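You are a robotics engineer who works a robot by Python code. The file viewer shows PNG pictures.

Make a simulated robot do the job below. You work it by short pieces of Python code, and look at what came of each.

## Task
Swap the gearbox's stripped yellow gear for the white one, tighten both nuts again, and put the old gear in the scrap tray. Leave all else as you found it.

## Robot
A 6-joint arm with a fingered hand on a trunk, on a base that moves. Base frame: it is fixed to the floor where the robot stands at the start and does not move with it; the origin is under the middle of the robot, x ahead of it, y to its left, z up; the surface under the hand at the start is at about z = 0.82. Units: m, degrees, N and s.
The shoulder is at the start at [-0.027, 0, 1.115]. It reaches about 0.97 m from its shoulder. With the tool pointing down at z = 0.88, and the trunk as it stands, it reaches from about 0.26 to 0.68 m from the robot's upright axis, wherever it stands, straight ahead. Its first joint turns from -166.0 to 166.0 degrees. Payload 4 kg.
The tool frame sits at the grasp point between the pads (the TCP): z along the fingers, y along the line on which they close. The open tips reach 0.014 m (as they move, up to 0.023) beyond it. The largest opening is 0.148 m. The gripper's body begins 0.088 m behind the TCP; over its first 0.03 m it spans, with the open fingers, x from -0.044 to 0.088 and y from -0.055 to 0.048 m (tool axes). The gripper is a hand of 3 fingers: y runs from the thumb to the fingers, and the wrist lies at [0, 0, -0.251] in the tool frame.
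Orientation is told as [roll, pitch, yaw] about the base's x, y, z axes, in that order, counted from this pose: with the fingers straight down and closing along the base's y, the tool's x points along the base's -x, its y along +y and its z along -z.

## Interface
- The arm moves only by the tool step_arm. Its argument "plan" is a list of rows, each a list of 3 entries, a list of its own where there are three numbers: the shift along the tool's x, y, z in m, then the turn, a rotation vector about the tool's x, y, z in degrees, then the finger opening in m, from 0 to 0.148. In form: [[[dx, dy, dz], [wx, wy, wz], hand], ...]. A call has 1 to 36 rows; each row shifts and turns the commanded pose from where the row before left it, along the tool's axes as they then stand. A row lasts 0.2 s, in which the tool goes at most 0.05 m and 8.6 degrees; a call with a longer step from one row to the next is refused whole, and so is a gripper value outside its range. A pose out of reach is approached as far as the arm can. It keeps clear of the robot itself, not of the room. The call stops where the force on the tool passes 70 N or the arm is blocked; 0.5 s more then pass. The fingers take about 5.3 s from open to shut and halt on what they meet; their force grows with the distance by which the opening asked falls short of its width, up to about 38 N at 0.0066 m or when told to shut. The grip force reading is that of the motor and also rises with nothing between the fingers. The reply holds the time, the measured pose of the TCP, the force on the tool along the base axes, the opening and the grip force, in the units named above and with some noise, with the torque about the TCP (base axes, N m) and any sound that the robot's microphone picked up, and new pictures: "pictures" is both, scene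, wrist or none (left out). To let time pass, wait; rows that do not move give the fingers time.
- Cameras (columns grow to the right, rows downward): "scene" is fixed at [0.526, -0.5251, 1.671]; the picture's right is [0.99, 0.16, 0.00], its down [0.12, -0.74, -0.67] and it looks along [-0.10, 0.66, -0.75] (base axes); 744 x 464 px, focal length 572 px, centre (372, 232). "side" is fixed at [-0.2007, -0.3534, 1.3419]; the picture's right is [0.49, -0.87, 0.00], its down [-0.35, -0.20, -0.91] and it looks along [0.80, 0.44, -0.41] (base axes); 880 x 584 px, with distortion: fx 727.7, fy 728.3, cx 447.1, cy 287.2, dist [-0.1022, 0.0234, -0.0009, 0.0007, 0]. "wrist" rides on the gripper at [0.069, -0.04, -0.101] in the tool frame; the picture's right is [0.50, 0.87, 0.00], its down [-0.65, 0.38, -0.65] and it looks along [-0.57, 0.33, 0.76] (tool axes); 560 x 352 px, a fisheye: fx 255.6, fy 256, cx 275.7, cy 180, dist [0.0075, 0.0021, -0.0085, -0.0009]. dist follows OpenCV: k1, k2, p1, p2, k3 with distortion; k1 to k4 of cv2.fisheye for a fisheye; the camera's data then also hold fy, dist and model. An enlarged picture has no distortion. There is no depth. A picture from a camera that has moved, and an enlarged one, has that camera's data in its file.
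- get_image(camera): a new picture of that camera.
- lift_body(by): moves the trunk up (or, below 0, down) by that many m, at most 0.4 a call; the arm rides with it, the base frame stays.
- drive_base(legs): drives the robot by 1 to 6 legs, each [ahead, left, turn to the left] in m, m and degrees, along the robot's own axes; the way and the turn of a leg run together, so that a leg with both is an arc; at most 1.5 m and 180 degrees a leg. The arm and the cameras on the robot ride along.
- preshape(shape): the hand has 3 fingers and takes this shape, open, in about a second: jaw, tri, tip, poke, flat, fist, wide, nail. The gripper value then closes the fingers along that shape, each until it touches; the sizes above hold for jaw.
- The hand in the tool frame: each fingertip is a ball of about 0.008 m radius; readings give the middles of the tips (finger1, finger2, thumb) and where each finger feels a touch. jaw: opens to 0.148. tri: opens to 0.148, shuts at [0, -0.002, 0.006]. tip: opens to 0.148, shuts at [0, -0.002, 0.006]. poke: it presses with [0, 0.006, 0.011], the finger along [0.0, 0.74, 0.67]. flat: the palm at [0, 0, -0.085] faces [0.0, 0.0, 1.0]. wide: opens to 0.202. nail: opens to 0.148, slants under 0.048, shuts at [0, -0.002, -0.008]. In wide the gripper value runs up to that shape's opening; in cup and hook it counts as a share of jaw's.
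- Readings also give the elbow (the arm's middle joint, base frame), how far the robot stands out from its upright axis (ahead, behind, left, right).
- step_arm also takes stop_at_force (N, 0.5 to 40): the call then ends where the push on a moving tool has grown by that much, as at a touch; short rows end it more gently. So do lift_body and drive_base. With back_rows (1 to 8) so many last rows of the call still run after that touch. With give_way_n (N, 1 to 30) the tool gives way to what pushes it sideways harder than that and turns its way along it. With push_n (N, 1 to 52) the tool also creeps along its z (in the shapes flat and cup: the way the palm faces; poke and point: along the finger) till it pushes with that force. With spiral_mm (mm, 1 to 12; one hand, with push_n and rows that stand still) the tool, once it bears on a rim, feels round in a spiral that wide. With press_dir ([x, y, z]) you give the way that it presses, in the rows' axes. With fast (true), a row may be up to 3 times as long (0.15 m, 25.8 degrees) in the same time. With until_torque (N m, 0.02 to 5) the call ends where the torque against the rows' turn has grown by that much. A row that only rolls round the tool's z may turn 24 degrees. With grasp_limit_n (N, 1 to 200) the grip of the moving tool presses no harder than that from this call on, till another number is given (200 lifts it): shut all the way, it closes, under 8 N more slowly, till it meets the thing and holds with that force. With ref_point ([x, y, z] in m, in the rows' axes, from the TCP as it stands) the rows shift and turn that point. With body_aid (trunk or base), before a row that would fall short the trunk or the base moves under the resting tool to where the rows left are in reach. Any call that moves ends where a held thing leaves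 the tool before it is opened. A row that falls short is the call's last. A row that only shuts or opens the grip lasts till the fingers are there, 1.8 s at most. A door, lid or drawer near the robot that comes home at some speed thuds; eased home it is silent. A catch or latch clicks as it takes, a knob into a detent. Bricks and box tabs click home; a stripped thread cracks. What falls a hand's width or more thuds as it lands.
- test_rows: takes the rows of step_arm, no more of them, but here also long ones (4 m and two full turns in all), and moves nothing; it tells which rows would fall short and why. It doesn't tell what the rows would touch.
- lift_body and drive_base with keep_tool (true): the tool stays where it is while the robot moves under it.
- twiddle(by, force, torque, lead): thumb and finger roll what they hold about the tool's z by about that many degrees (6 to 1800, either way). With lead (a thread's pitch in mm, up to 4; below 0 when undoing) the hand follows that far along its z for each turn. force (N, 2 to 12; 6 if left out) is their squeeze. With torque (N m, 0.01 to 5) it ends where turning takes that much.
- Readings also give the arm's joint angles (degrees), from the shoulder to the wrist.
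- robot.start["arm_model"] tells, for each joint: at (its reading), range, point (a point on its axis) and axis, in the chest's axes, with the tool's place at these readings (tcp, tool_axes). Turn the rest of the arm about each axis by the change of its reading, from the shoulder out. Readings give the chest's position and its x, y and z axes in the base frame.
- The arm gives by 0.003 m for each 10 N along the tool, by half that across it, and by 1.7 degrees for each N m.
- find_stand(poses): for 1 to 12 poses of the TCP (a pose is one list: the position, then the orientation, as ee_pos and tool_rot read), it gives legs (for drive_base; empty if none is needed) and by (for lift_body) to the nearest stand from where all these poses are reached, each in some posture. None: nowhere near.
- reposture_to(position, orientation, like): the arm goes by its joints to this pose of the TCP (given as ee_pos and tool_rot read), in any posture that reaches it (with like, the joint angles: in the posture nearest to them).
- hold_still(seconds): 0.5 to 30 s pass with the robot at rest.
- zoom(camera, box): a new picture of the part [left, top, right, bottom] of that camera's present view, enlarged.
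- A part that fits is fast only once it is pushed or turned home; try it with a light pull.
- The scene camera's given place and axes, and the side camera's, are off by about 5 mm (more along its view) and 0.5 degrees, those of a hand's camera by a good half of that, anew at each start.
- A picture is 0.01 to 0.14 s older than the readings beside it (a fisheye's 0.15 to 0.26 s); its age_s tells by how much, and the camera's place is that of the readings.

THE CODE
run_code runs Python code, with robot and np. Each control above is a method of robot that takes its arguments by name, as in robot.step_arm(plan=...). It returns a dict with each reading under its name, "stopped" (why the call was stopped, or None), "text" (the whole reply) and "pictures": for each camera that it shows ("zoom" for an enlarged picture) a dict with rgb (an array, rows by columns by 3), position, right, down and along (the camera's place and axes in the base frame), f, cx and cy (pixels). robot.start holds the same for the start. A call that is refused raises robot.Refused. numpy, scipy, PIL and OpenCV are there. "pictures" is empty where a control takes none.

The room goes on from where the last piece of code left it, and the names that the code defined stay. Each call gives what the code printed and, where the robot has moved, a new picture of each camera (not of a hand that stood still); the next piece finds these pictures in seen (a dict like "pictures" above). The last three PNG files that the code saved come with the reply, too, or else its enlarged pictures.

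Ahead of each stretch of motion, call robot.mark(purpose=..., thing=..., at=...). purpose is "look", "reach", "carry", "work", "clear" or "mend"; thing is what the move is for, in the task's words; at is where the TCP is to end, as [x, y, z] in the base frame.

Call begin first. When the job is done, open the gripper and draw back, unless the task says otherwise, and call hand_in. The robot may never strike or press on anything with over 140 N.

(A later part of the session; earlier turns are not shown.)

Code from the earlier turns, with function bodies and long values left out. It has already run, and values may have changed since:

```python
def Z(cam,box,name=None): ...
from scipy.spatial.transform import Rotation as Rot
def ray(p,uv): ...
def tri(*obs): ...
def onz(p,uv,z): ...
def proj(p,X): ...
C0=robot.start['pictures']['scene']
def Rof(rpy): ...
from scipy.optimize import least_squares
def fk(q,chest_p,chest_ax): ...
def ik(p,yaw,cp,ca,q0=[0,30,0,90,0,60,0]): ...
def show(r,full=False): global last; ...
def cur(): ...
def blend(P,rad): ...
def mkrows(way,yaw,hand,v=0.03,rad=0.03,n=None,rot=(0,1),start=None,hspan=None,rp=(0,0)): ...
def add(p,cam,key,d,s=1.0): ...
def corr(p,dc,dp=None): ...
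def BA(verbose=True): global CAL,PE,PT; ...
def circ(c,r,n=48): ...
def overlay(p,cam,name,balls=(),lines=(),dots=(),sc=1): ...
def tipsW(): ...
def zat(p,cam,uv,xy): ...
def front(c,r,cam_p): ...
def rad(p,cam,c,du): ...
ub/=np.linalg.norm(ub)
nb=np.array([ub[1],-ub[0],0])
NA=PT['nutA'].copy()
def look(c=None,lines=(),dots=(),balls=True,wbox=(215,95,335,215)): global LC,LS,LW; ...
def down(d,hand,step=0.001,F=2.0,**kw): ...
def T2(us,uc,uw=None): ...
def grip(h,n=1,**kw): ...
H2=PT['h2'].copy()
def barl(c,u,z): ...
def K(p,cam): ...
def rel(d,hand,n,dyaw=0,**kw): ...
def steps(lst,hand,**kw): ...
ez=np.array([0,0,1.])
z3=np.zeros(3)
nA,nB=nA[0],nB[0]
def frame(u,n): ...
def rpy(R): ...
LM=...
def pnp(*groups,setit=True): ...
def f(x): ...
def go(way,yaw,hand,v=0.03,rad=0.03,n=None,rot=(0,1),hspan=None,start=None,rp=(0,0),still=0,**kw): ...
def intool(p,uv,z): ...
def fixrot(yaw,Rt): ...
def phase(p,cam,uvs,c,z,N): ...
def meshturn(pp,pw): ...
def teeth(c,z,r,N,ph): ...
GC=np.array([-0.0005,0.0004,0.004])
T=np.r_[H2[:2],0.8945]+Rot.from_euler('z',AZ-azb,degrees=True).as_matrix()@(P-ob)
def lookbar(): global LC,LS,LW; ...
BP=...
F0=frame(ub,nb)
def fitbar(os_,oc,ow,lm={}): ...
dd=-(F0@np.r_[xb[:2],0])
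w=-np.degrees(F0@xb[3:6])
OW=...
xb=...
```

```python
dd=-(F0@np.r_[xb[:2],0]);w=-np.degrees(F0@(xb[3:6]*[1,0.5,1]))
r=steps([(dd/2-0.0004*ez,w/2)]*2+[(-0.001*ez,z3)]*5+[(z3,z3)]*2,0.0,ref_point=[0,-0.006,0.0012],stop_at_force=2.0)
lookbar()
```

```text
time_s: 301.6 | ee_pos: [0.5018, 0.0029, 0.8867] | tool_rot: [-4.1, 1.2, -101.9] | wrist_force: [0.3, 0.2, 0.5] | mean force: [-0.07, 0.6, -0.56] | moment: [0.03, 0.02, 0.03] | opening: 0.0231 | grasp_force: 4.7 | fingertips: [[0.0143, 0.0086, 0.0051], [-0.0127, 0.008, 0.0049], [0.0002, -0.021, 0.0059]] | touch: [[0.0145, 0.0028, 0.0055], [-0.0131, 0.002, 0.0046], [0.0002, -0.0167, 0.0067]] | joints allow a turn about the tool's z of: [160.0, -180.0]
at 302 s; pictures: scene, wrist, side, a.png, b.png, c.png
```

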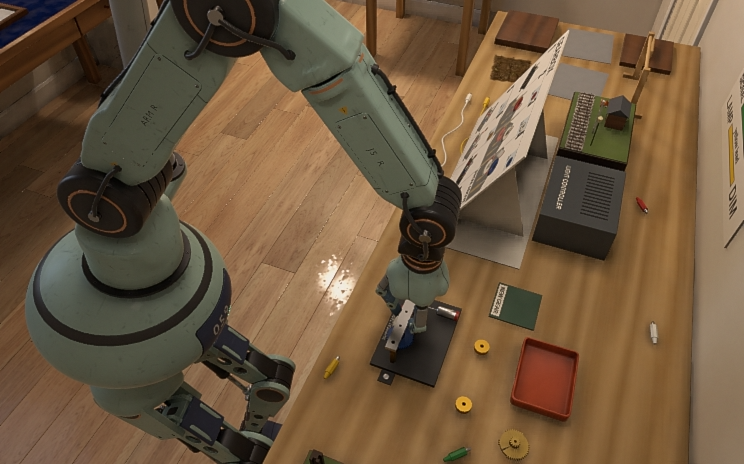

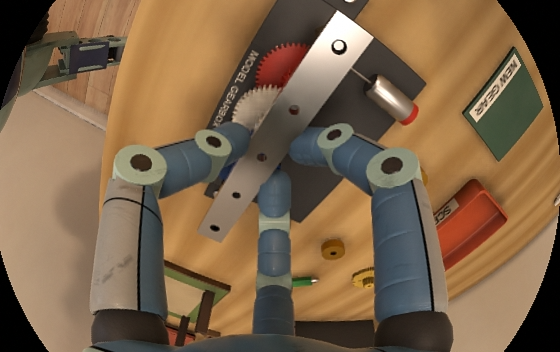

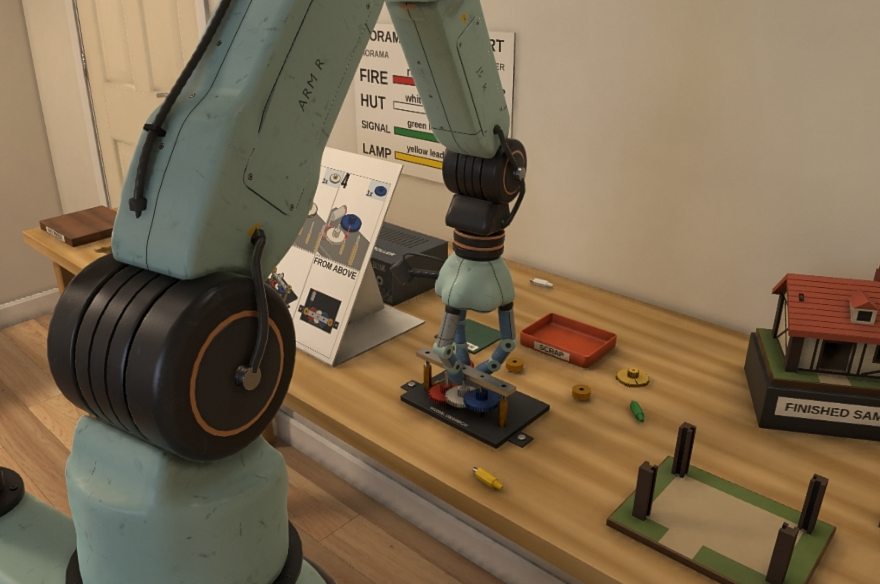

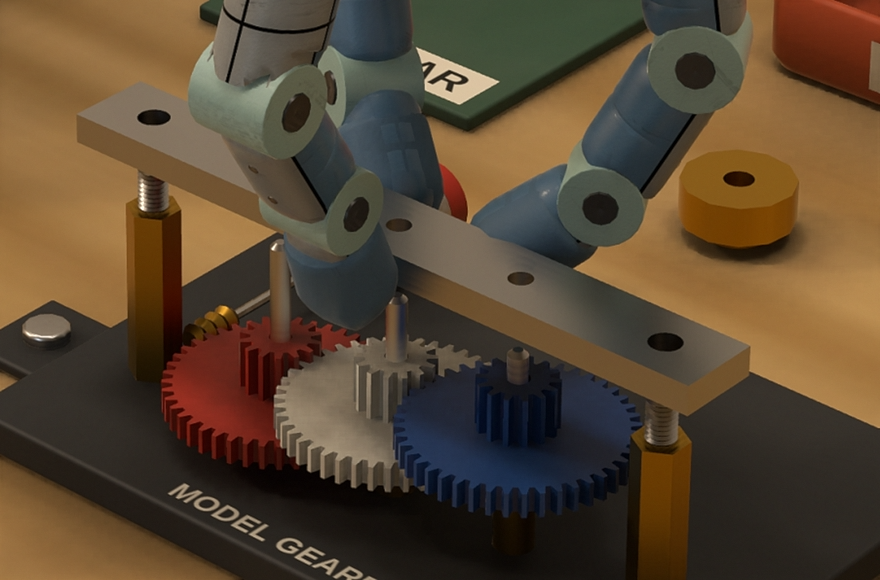

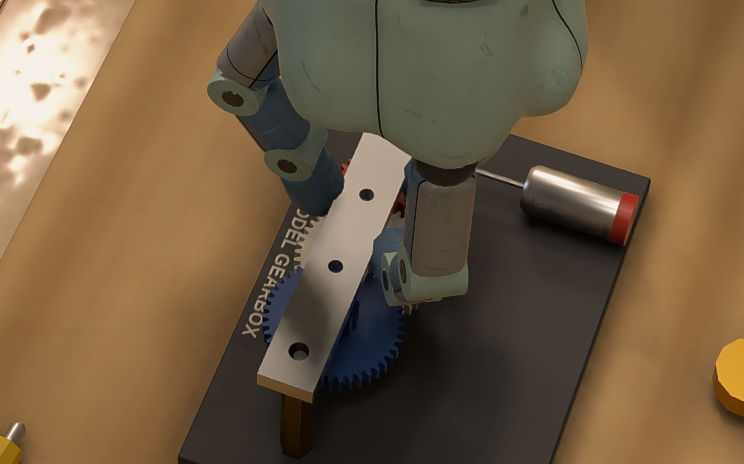

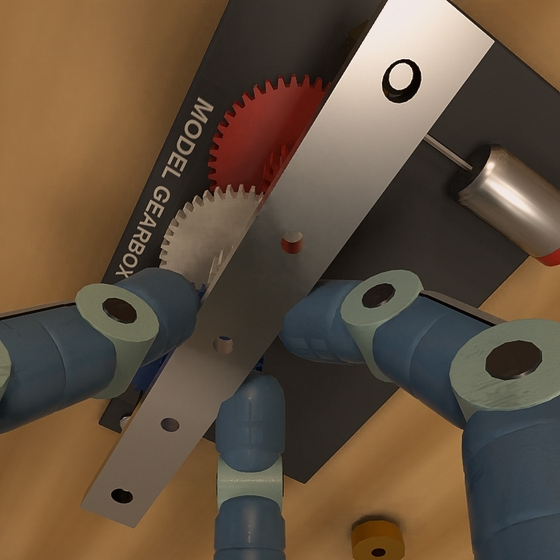

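```python
xb=fitbar({'A':(153.5,117.5),'2':(399,225),'3':(521,278.5),'B':(665.5,342),'An':(77,117),'Af':(141,82),'Bn':(690,386),'Bf':(750,345)},
 {'2':(366.5,194.5),'3':(335.5,266.5),'B':(299,351.5),'Bn':(257,373),'Bf':(313,393)},OW)
dd=-(F0@np.r_[xb[:2],0]);w=-np.degrees(F0@(xb[3:6]*[1,0,1]))
r=steps([(dd/2-0.0008*ez,w/2)]*2+[(-0.0015*ez,z3)]*4+[(-0.001*ez,z3)]*10,0.0,ref_point=[0,-0.006,0.0012],stop_at_force=2.5)
lookbar()
```

```text
offset n,u,z mm [-0.2043 -0.5605 14.0012] rot about n,u,z [-0.2856 -0.5547 -0.0734] sd [0.0999 0.0943 0.0977] [0.0696 0.7371 0.0694] tool d [-1.0969  0.3927  0.3002] rms 0.697779921913154
time_s: 304.1 | ee_pos: [0.5007, 0.0037, 0.8764] | tool_rot: [-4.1, 1.7, -101.9] | wrist_force: [-0.2, -1.6, -0.5] | moment: [-0.01, -0.05, 0.0] | opening: 0.0232 | grasp_force: 4.1 | fingertips: [[0.0143, 0.0086, 0.0051], [-0.0127, 0.008, 0.0049], [0.0002, -0.021, 0.0059]] | touch: [[0.0142, 0.0035, 0.0054], [-0.0132, 0.0022, 0.0042], [0.0006, -0.0163, 0.0054]] | joints allow a turn about the tool's z of: [160.0, -180.0] | stopped in row 10: the force on the tool changed by as much as was asked; the commanded pose now lies on the row's line, as far along as the tool got
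at 304 s; pictures: scene, wrist, side, a.png, b.png, c.png
```

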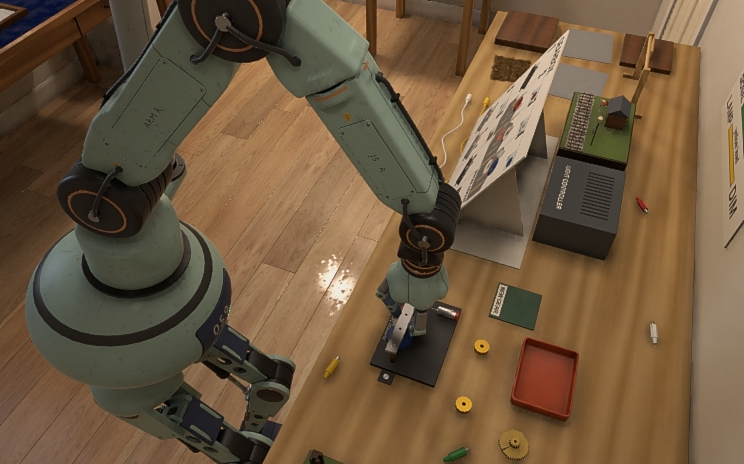

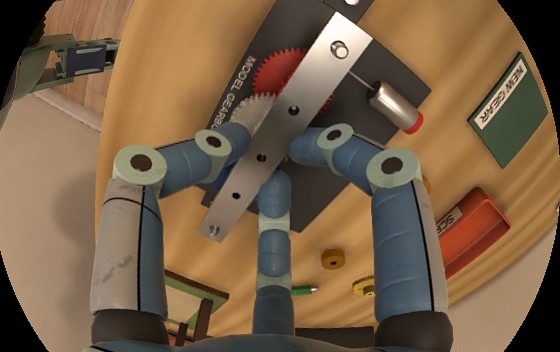

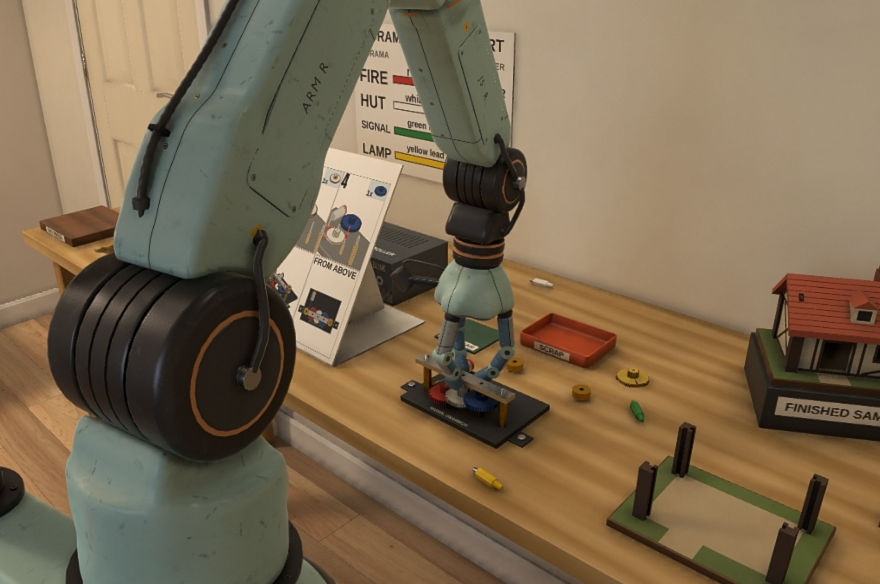

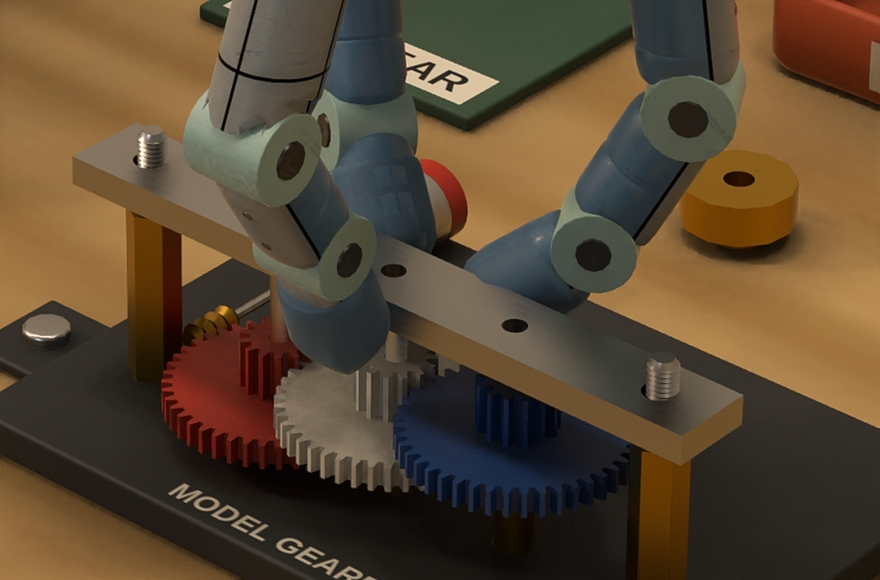

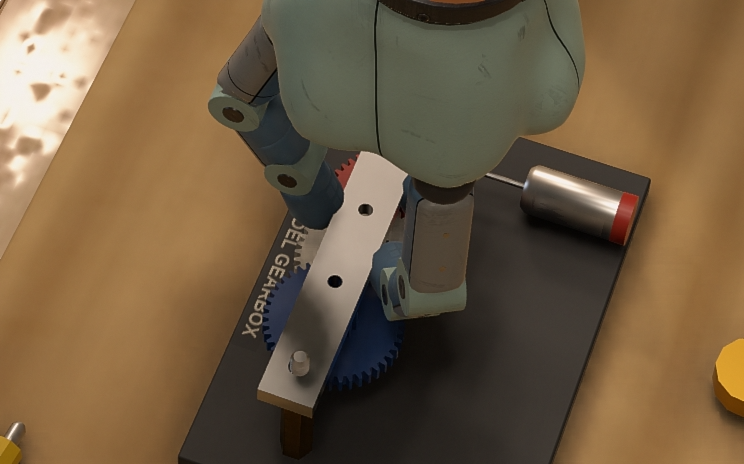

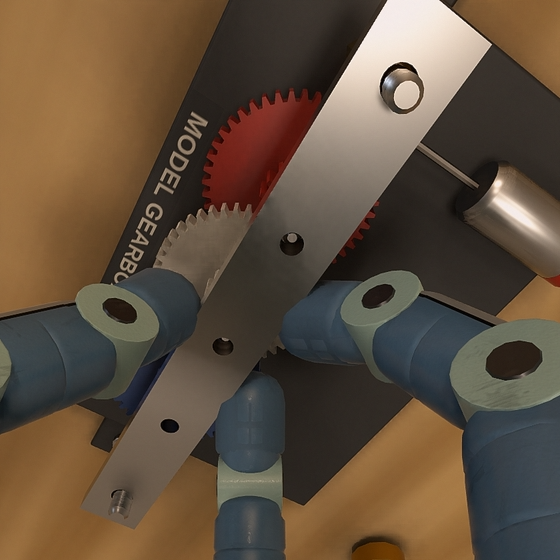

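```python
xb=fitbar({'2':(393.5,271),'3':(515,325.5),'An':(73,156),'Af':(136,123),'Bn':(683,436),'Bf':(743,397)},
 {'2':(365.5,210),'3':(335,281.5),'Bn':(257,390),'Bf':(313,410)},{'1':(292,244),'2':(222.5,346),'3':(170,426),'Af':(491,45),'Bn':(81,509),'Bf':(135,529)})
dd=-(F0@np.r_[xb[:2],0])
r=steps([(dd,z3)]+[(-0.0009*ez,z3)]*8,0.0,stop_at_force=3.0)
lookbar()
```

```text
offset n,u,z mm [-0.4397  0.3921  3.9803] rot about n,u,z [0.2527 0.8917 0.0232] sd [0.1182 0.1136 0.1209] [0.0962 0.7419 0.0921] tool d [-0.1025  1.1087  0.9377] rms 0.5452925196438155
time_s: 306.6 | ee_pos: [0.5016, 0.0044, 0.8718] | tool_rot: [-4.1, 1.7, -101.9] | wrist_force: [-0.4, -0.5, 1.1] | moment: [-0.05, -0.02, 0.01] | opening: 0.0235 | grasp_force: 3.9 | fingertips: [[0.0143, 0.0086, 0.0051], [-0.0127, 0.008, 0.0049], [0.0002, -0.021, 0.0059]] | touch: [[0.0137, 0.002, 0.0053], [-0.0129, 0.0022, 0.0047], [-0.0004, -0.0158, 0.0062]] | joints allow a turn about the tool's z of: [160.0, -180.0] | stopped in row 9: the force on the tool changed by as much as was asked; the commanded pose now lies on the row's line, as far along as the tool got
at 307 s; pictures: scene, wrist, side, a.png, b.png, c.png
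```

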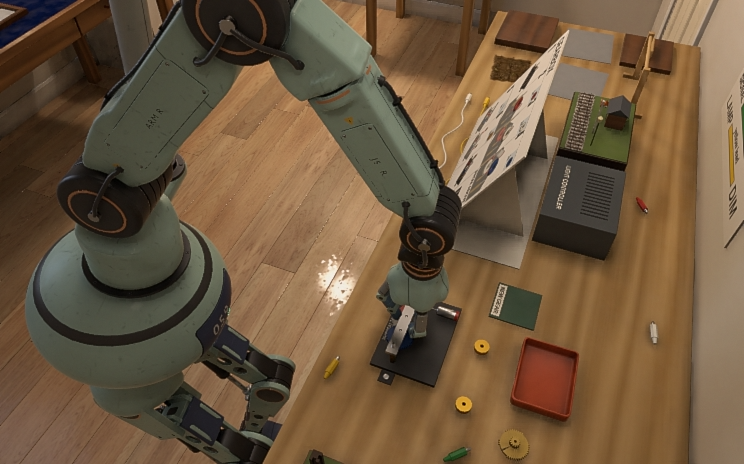

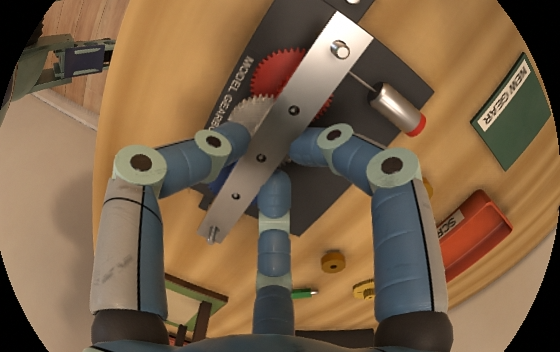

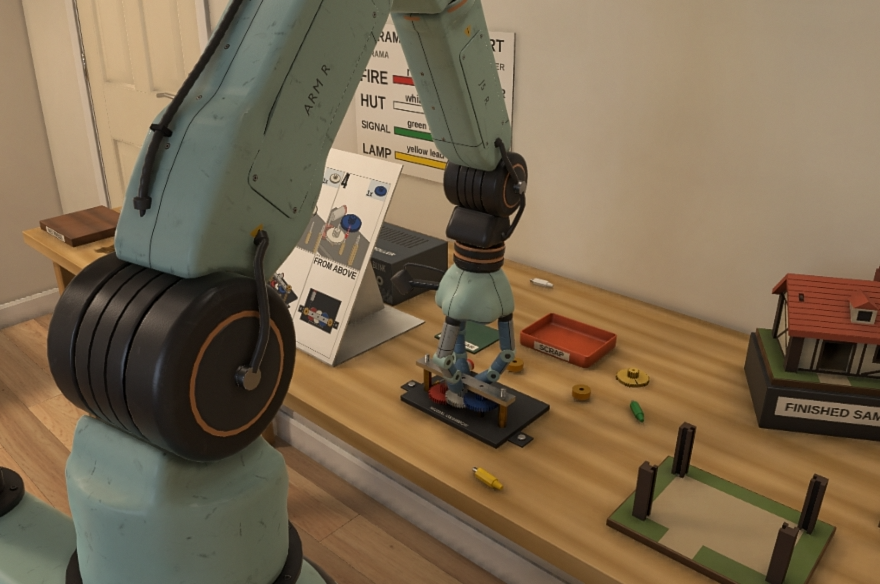

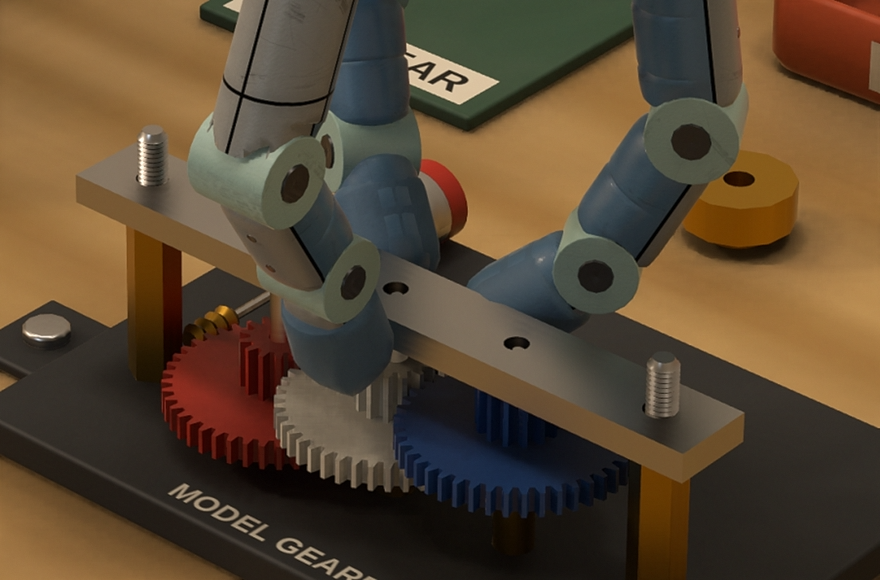

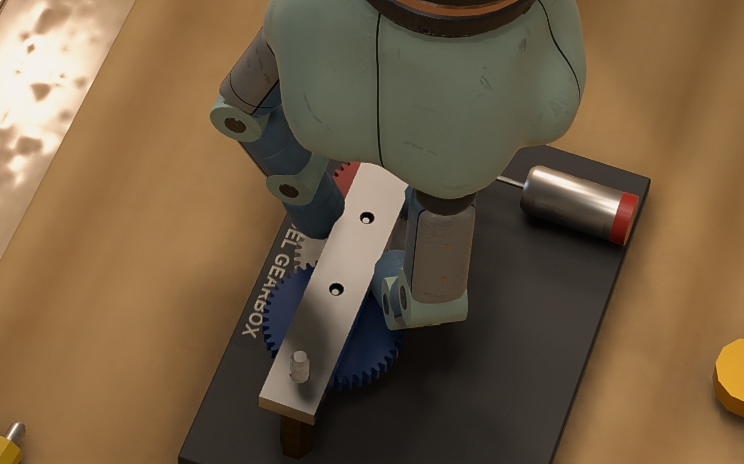

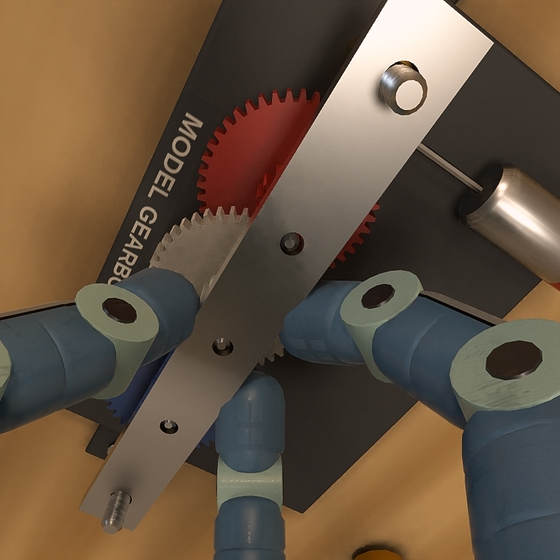

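```python
xb=fitbar({'2':(396,289),'3':(516.5,343.5),'An':(76,177),'Bn':(683,454),'Bf':(744,413)},
 {'2':(367.5,218),'3':(336.5,289.5),'Bn':(259,398),'Bf':(315,417)},{'1':(292,243.5),'2':(222,347),'3':(169,427),'Af':(494,41),'Bn':(79,510),'Bf':(133,530)})
assert abs(xb[2])<0.0006
P,_=cur()
robot.mark(purpose='clear',thing='gearbox top bar',at=P.tolist())
r=grip(0.044)
def findnut(guess):
    u,v=proj(K(C0,'scene'),guess);p=Z('scene',[int(u-62),int(min(v,425)-39),int(u+62),int(min(v,425)+38)])
    im=p['rgb'].astype(int);u0,v0=proj(K(p,'scene'),guess);yy,xx=np.mgrid[:im.shape[0],:im.shape[1]]
    m=(np.hypot(xx-u0,yy-v0)<28);thr=0.6*np.median(im[...,0][m]);dk=m&(im[...,0]<thr)
    print('dark px',dk.sum(),'median',np.median(im[m],axis=0))
    return onz(K(p,'scene'),(xx[dk].mean()+0.5,yy[dk].mean()+0.5),guess[2])
nA2=findnut(nA);print(nA2,nA);assert np.linalg.norm(nA2-nA)<0.004
robot.mark(purpose='reach',thing='far nut',at=[nA2[0],nA2[1],0.8365])
r=go([[P[0],P[1],0.92],[nA2[0],nA2[1],0.90],[nA2[0],nA2[1],0.8385]],-95,0.037,v=0.022,rad=0.025,rot=(0.15,0.8),hspan=(0.25,0.044),still=1)
look(wbox=(205,90,345,230),dots=[nA2],balls=False)
```

```text
offset n,u,z mm [ 0.3074  0.5035 -0.3454] rot about n,u,z [-0.0182 -0.3493 -0.0146] sd [0.1227 0.1144 0.1308] [0.1169 0.8691 0.1039] tool d [-0.0554 -0.1236  0.2527] rms 0.5316669814737961
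time_s: 307.5 | ee_pos: [0.5015, 0.0045, 0.8713] | tool_rot: [-4.1, 1.7, -101.9] | wrist_force: [0.2, -0.1, -0.3] | mean force: [-0.07, 0.05, 0.92] | moment: [0.02, -0.01, 0.01] | opening: 0.0436 | grasp_force: 0.0 | fingertips: [[0.0248, 0.0159, 0.0057], [-0.0247, 0.0153, 0.0043], [0.0003, -0.0316, 0.0066]] | joints allow a turn about the tool's z of: [160.0, -180.0]
dark px 373 median [216. 157.  45.]
[ 0.6244 -0.0073  0.8337] [ 0.6244 -0.0072  0.8337]
time_s: 310.8 | ee_pos: [0.6253, -0.0081, 0.838] | tool_rot: [0.2, -0.3, -94.6] | wrist_force: [0.2, 0.4, 1.7] | moment: [0.03, 0.0, -0.03] | opening: 0.0367 | grasp_force: 0.1 | fingertips: [[0.0225, 0.0126, 0.0048], [-0.0236, 0.0133, 0.0063], [0.0006, -0.0258, 0.0063]] | joints allow a turn about the tool's z of: [160.0, -170.0]
at 311 s; pictures: scene, wrist, side, a.png, b.png, c.png
```

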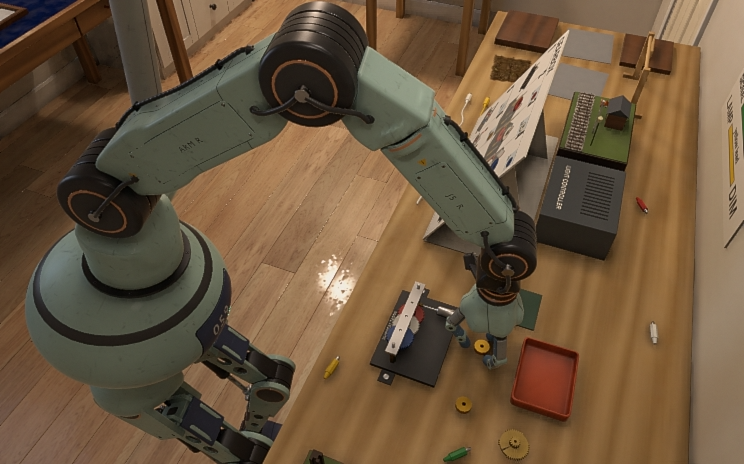

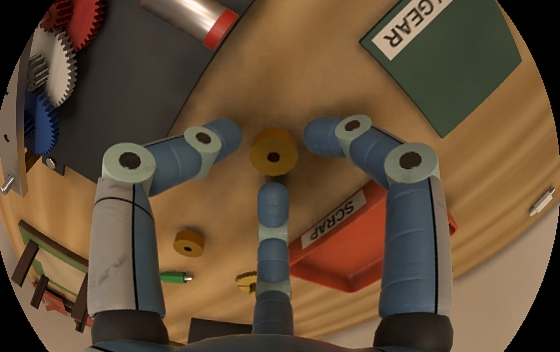

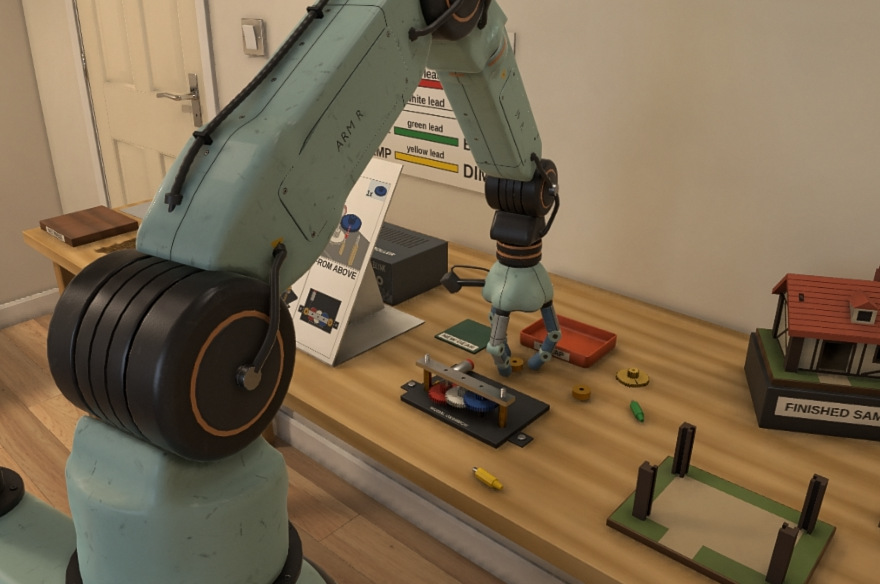

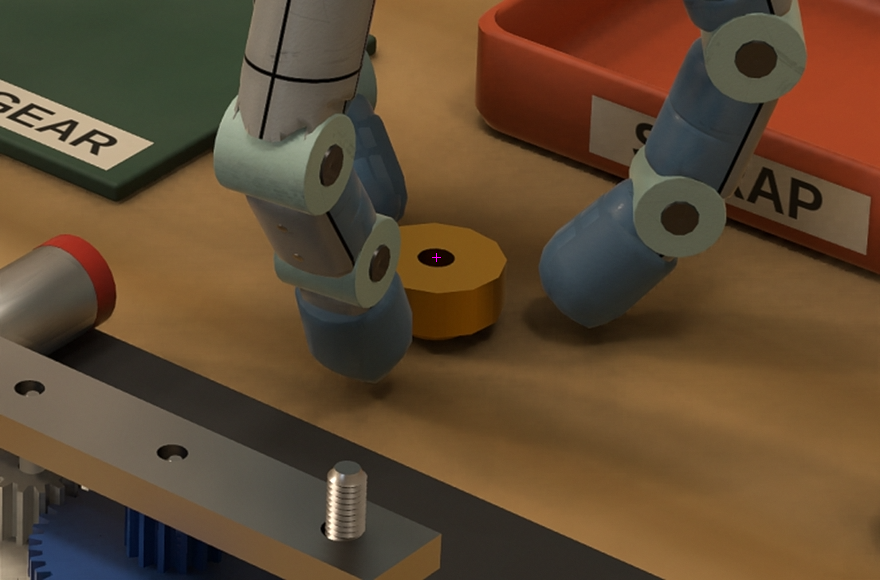

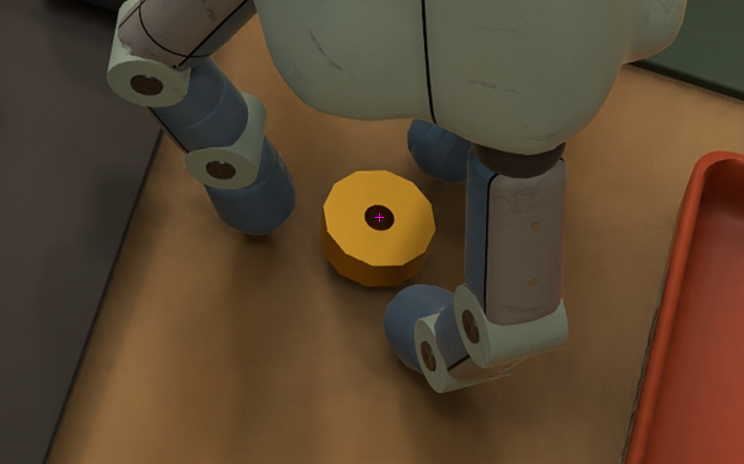

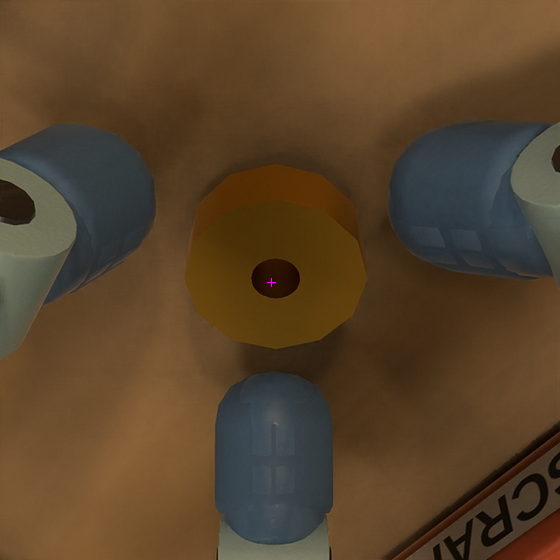

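```python
P,Rt=cur()
v=intool(LW,(275.5,278),P[2]-nA2[2]);dxy=Rt@(v-GC);dxy[2]=0.8360-P[2];print(v,dxy)
r=steps([(dxy/2,fixrot(-95,Rt)/2)]*2,0.030)
r=grip(0.0,2,grasp_limit_n=6)
assert 0.017<r['opening']<0.025
P,_=cur();T=NA-Rof([0,0,-95])@GC
robot.mark(purpose='carry',thing='far nut',at=[T[0],T[1],0.891])
r=go([[P[0],P[1],0.91],[T[0],T[1],0.93],[T[0],T[1],0.903]],-95,0.0,v=0.022,rad=0.02,still=2)
look(c=[NA[0],NA[1],0.888],wbox=(205,90,345,230),balls=False,lines=[[np.r_[NA[:2],0.871],np.r_[NA[:2],0.89]]])
```

```text
[ 0.0017 -0.0008  0.0043] [-0.001   0.0023 -0.002 ]
time_s: 311.7 | ee_pos: [0.6239, -0.0047, 0.8364] | tool_rot: [0.0, 0.2, -95.4] | wrist_force: [0.3, 0.1, 0.7] | moment: [0.01, 0.03, 0.0] | opening: 0.0322 | grasp_force: 3.8 | fingertips: [[0.0178, 0.0091, 0.004], [-0.0157, 0.0088, 0.0039], [-0.0002, -0.0208, 0.005]] | joints allow a turn about the tool's z of: [160.0, -170.0]
time_s: 312.3 | ee_pos: [0.6238, -0.0048, 0.8364] | tool_rot: [0.0, 0.2, -95.3] | wrist_force: [0.0, -0.7, -0.2] | mean force: [0.05, -0.37, 0.23] | moment: [-0.03, -0.01, 0.01] | opening: 0.0285 | grasp_force: 6.0 | fingertips: [[0.0162, 0.009, 0.0041], [-0.0141, 0.008, 0.0041], [-0.0002, -0.0183, 0.0045]] | touch: [[0.0117, 0.0052, 0.0042], [-0.009, 0.0039, 0.0039], [-0.0007, -0.0136, 0.0045]] | joints allow a turn about the tool's z of: [160.0, -170.0]
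Traceback (most recent call last):
  File "code74", line 6, in <module>
    assert 0.017<r['opening']<0.025
           ^^^^^^^^^^^^^^^^^^^^^^^^
AssertionError
at 312 s; pictures: scene, wrist, side
```

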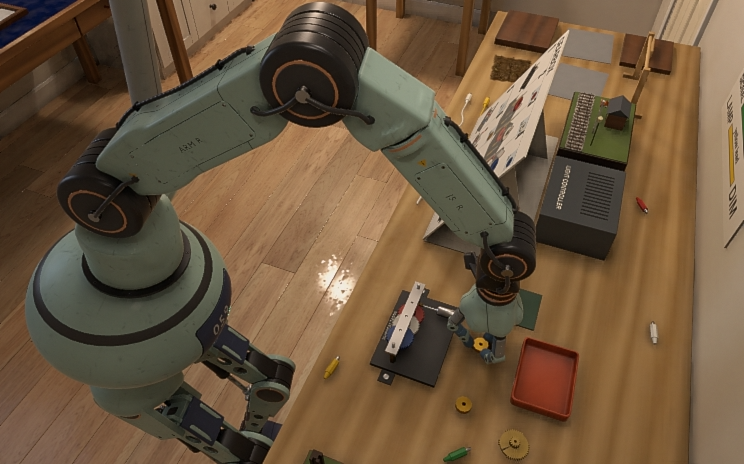

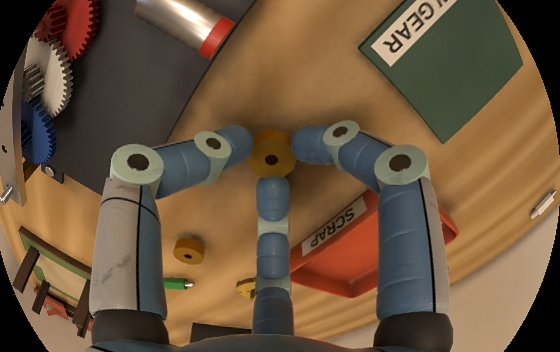

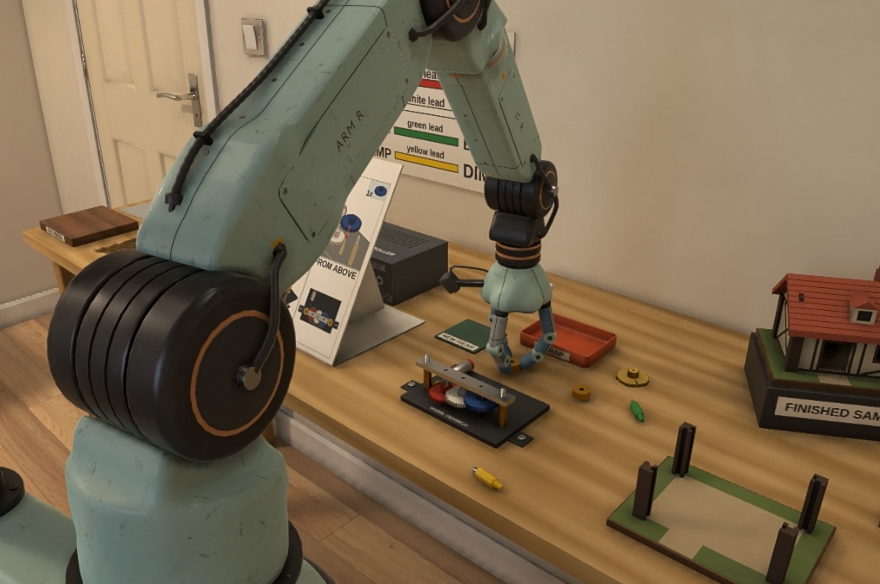

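```python
r=show(robot.hold_still(seconds=0.6))
look(wbox=(205,90,345,230),dots=[nA2],balls=True)
```

```text
time_s: 312.9 | ee_pos: [0.6238, -0.0048, 0.8365] | tool_rot: [0.0, 0.2, -95.3] | wrist_force: [-0.8, -0.2, 0.3] | mean force: [-0.11, 0.17, -0.17] | moment: [-0.02, -0.01, -0.01] | opening: 0.0278 | grasp_force: 5.9 | fingertips: [[0.0162, 0.009, 0.0041], [-0.0141, 0.008, 0.0041], [-0.0002, -0.0183, 0.0045]] | touch: [[0.0122, 0.0047, 0.0039], [-0.0091, 0.0046, 0.0035], [-0.0005, -0.0133, 0.0053]]
at 313 s; pictures: scene, wrist, side, a.png, b.png, c.png
```

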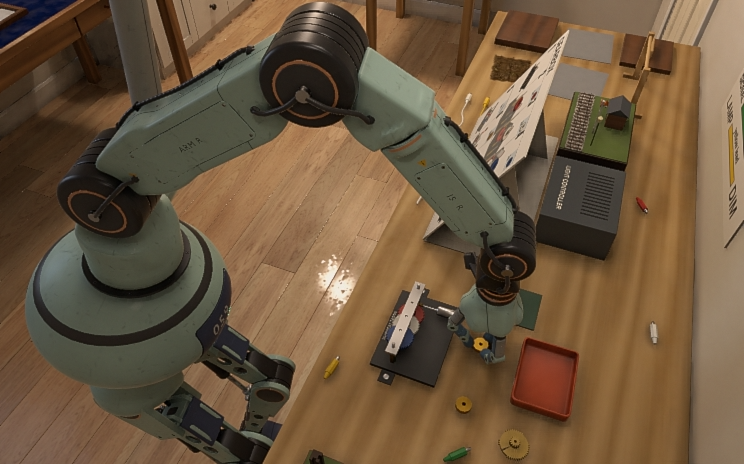

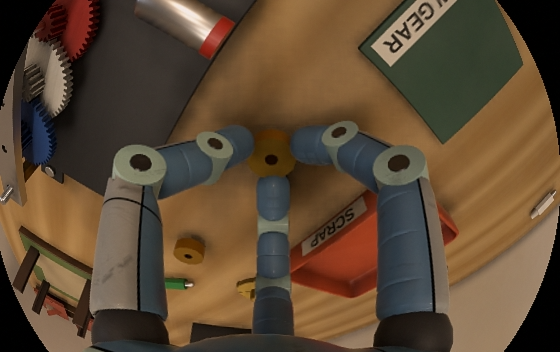

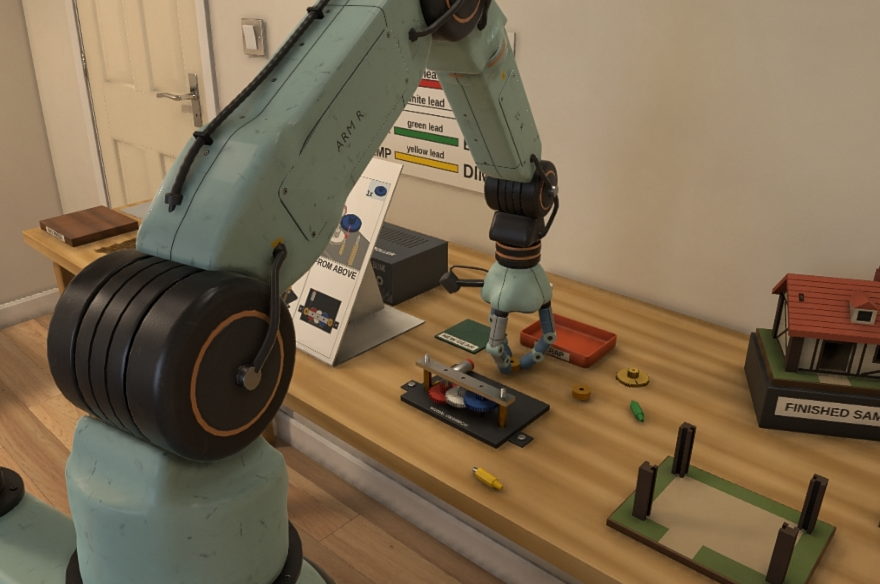

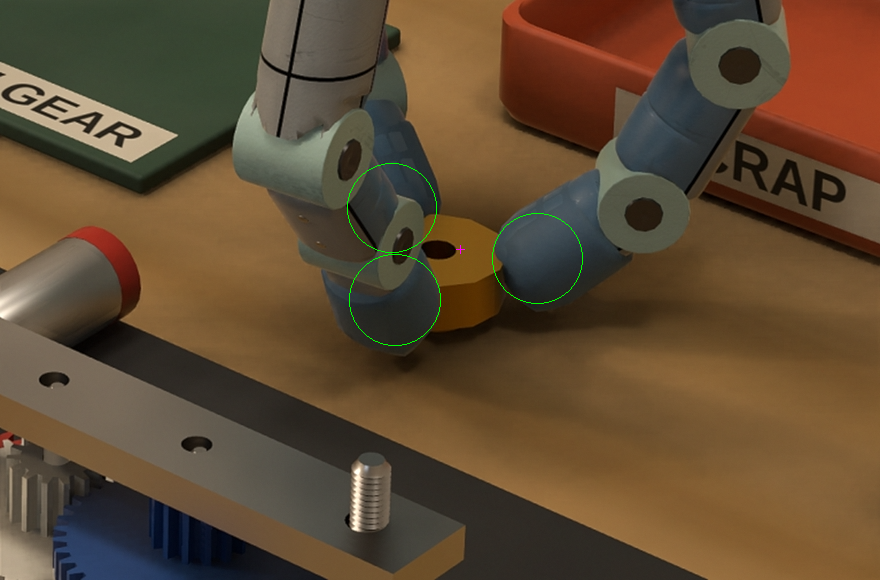

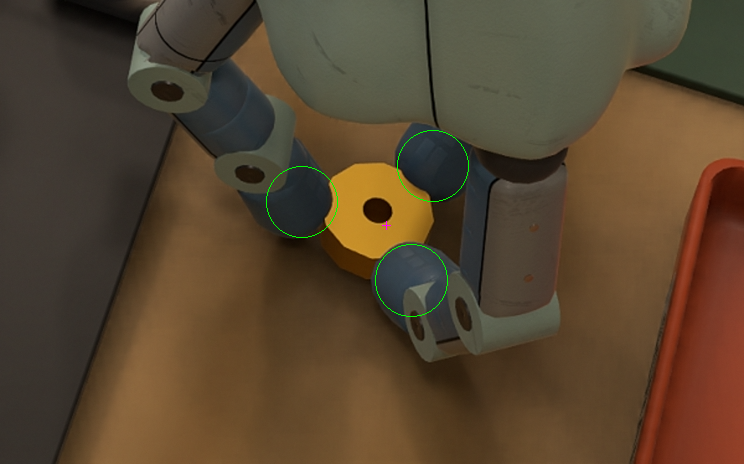

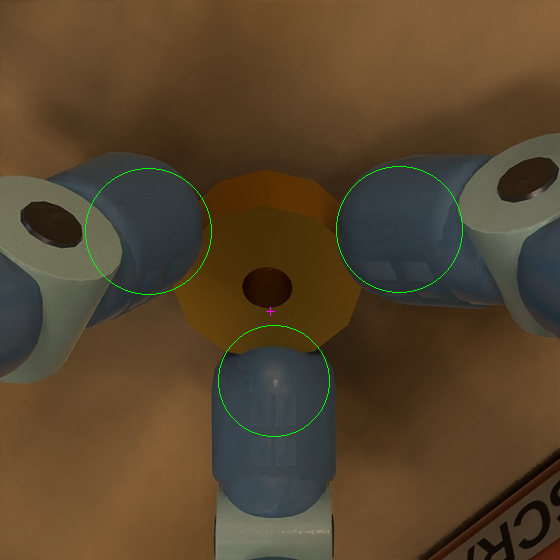

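```python
gw=intool(LW,(267,287),0.0028);print(gw)
P,_=cur();T=NA-Rof([0,0,-95])@gw
robot.mark(purpose='carry',thing='far nut',at=[T[0],T[1],0.891])
r=go([[P[0],P[1],0.91],[T[0],T[1],0.93],[T[0],T[1],0.903]],-95,0.0,v=0.02,rad=0.02,still=2)
look(c=[NA[0],NA[1],0.888],wbox=(205,90,345,230),balls=False,lines=[[np.r_[NA[:2],0.871],np.r_[NA[:2],0.89]]])
```

```text
[ 0.0008 -0.0016  0.0028]
time_s: 316.8 | ee_pos: [0.5093, 0.0639, 0.9027] | tool_rot: [-0.4, 0.1, -95.2] | wrist_force: [0.8, -0.7, -0.9] | mean force: [-0.11, 0.27, 0.02] | moment: [0.0, -0.01, 0.02] | opening: 0.0278 | grasp_force: 5.8 | fingertips: [[0.0162, 0.009, 0.0041], [-0.0141, 0.008, 0.0041], [-0.0002, -0.0183, 0.0045]] | touch: [[0.0121, 0.0051, 0.0037], [-0.0088, 0.0039, 0.004], [-0.0009, -0.0122, 0.0047]] | joints allow a turn about the tool's z of: [150.0, -180.0]
at 317 s; pictures: scene, wrist, side, a.png, b.png, c.png
```

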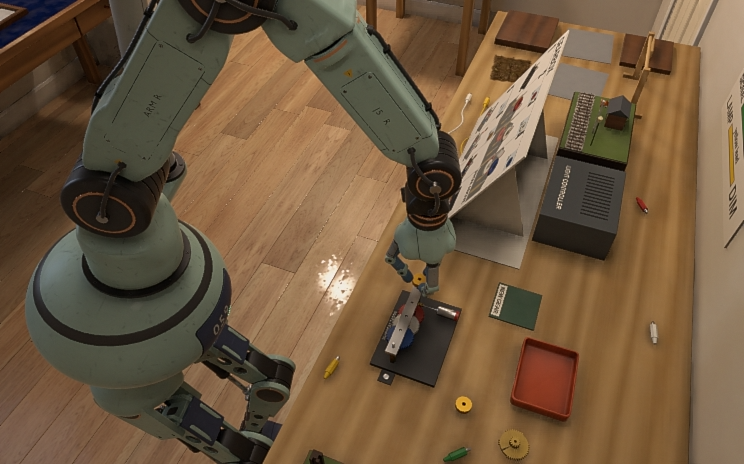

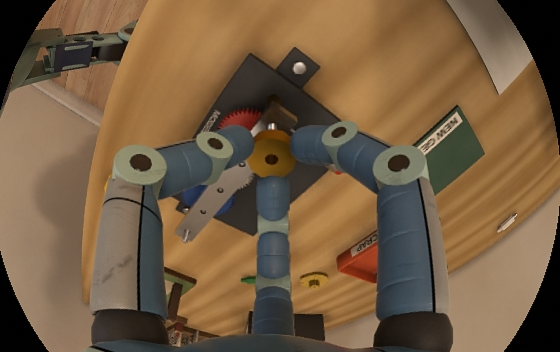

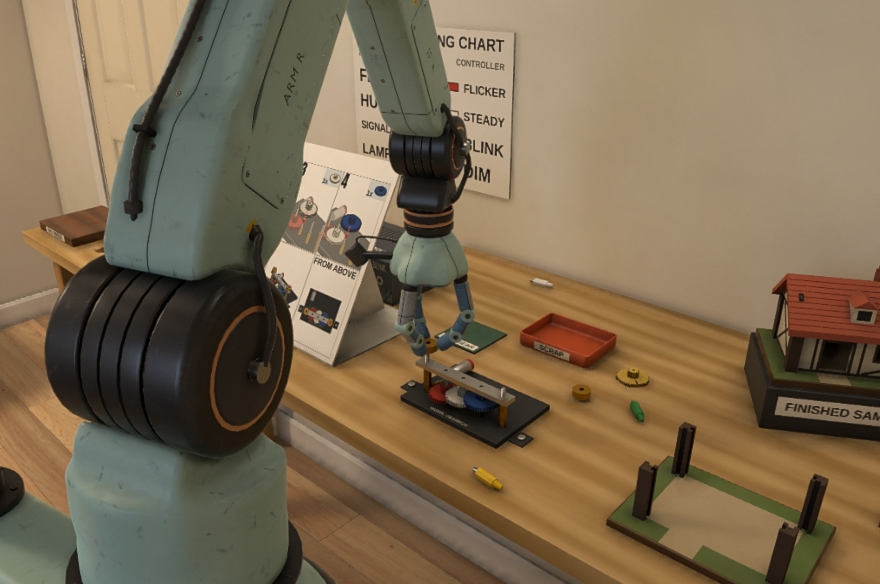

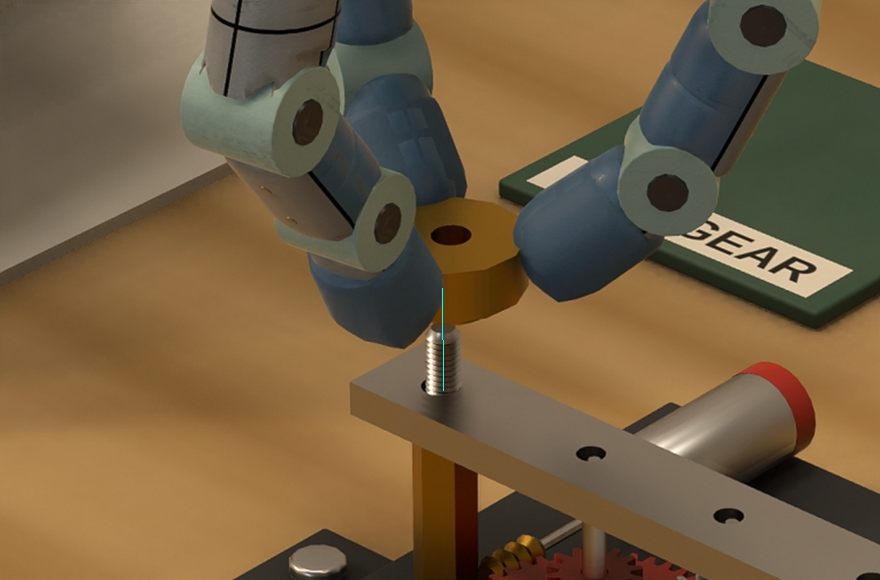

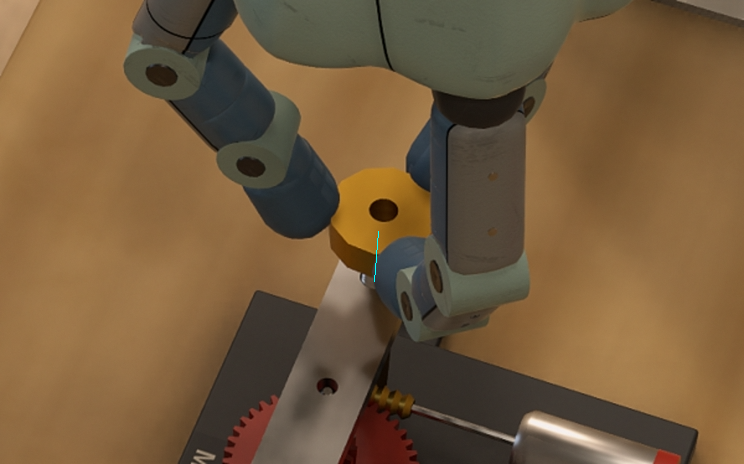

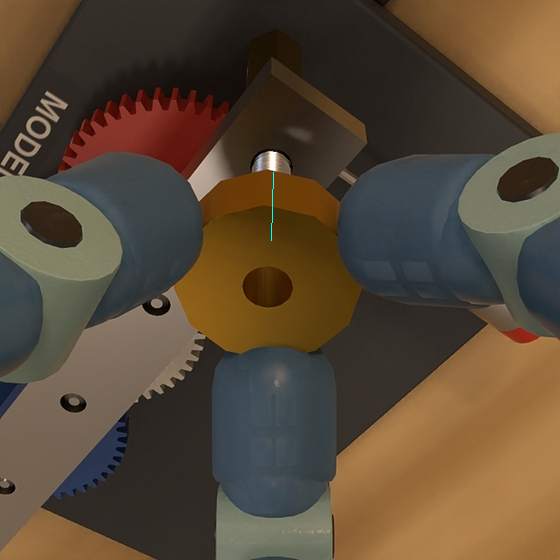

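```python
h=T2((451,234.5),(384,210));print(h,h[0]-NA);h=h[0]
dd=np.r_[(NA-h)[:2],0]
r=steps([(dd/2-0.001*ez,z3)]*2+[(-0.001*ez,z3)]*14,0.0,stop_at_force=3.0)
look(c=[NA[0],NA[1],0.888],wbox=(205,90,345,230),balls=False,lines=[[np.r_[NA[:2],0.871],np.r_[NA[:2],0.88]]])
```

```text
(array([0.5087, 0.0645, 0.8999]), [0.04, 0.04]) [ 0.0007 -0.0013  0.0151]
time_s: 320.2 | ee_pos: [0.5075, 0.0652, 0.8904] | tool_rot: [-0.4, 0.1, -95.2] | wrist_force: [2.3, 0.5, -0.2] | moment: [0.02, -0.01, -0.01] | opening: 0.027 | grasp_force: 6.5 | fingertips: [[0.016, 0.0101, 0.0047], [-0.0134, 0.0093, 0.0039], [0.0, -0.0188, 0.0038]] | touch: [[0.0116, 0.0059, 0.0049], [-0.0108, 0.0048, 0.0036], [-0.0018, -0.0115, 0.0042]] | joints allow a turn about the tool's z of: [150.0, -190.0] | stopped in row 14: the force on the tool changed by as much as was asked; the commanded pose now lies on the row's line, as far along as the tool got
at 320 s; pictures: scene, wrist, side, a.png, b.png, c.png
```

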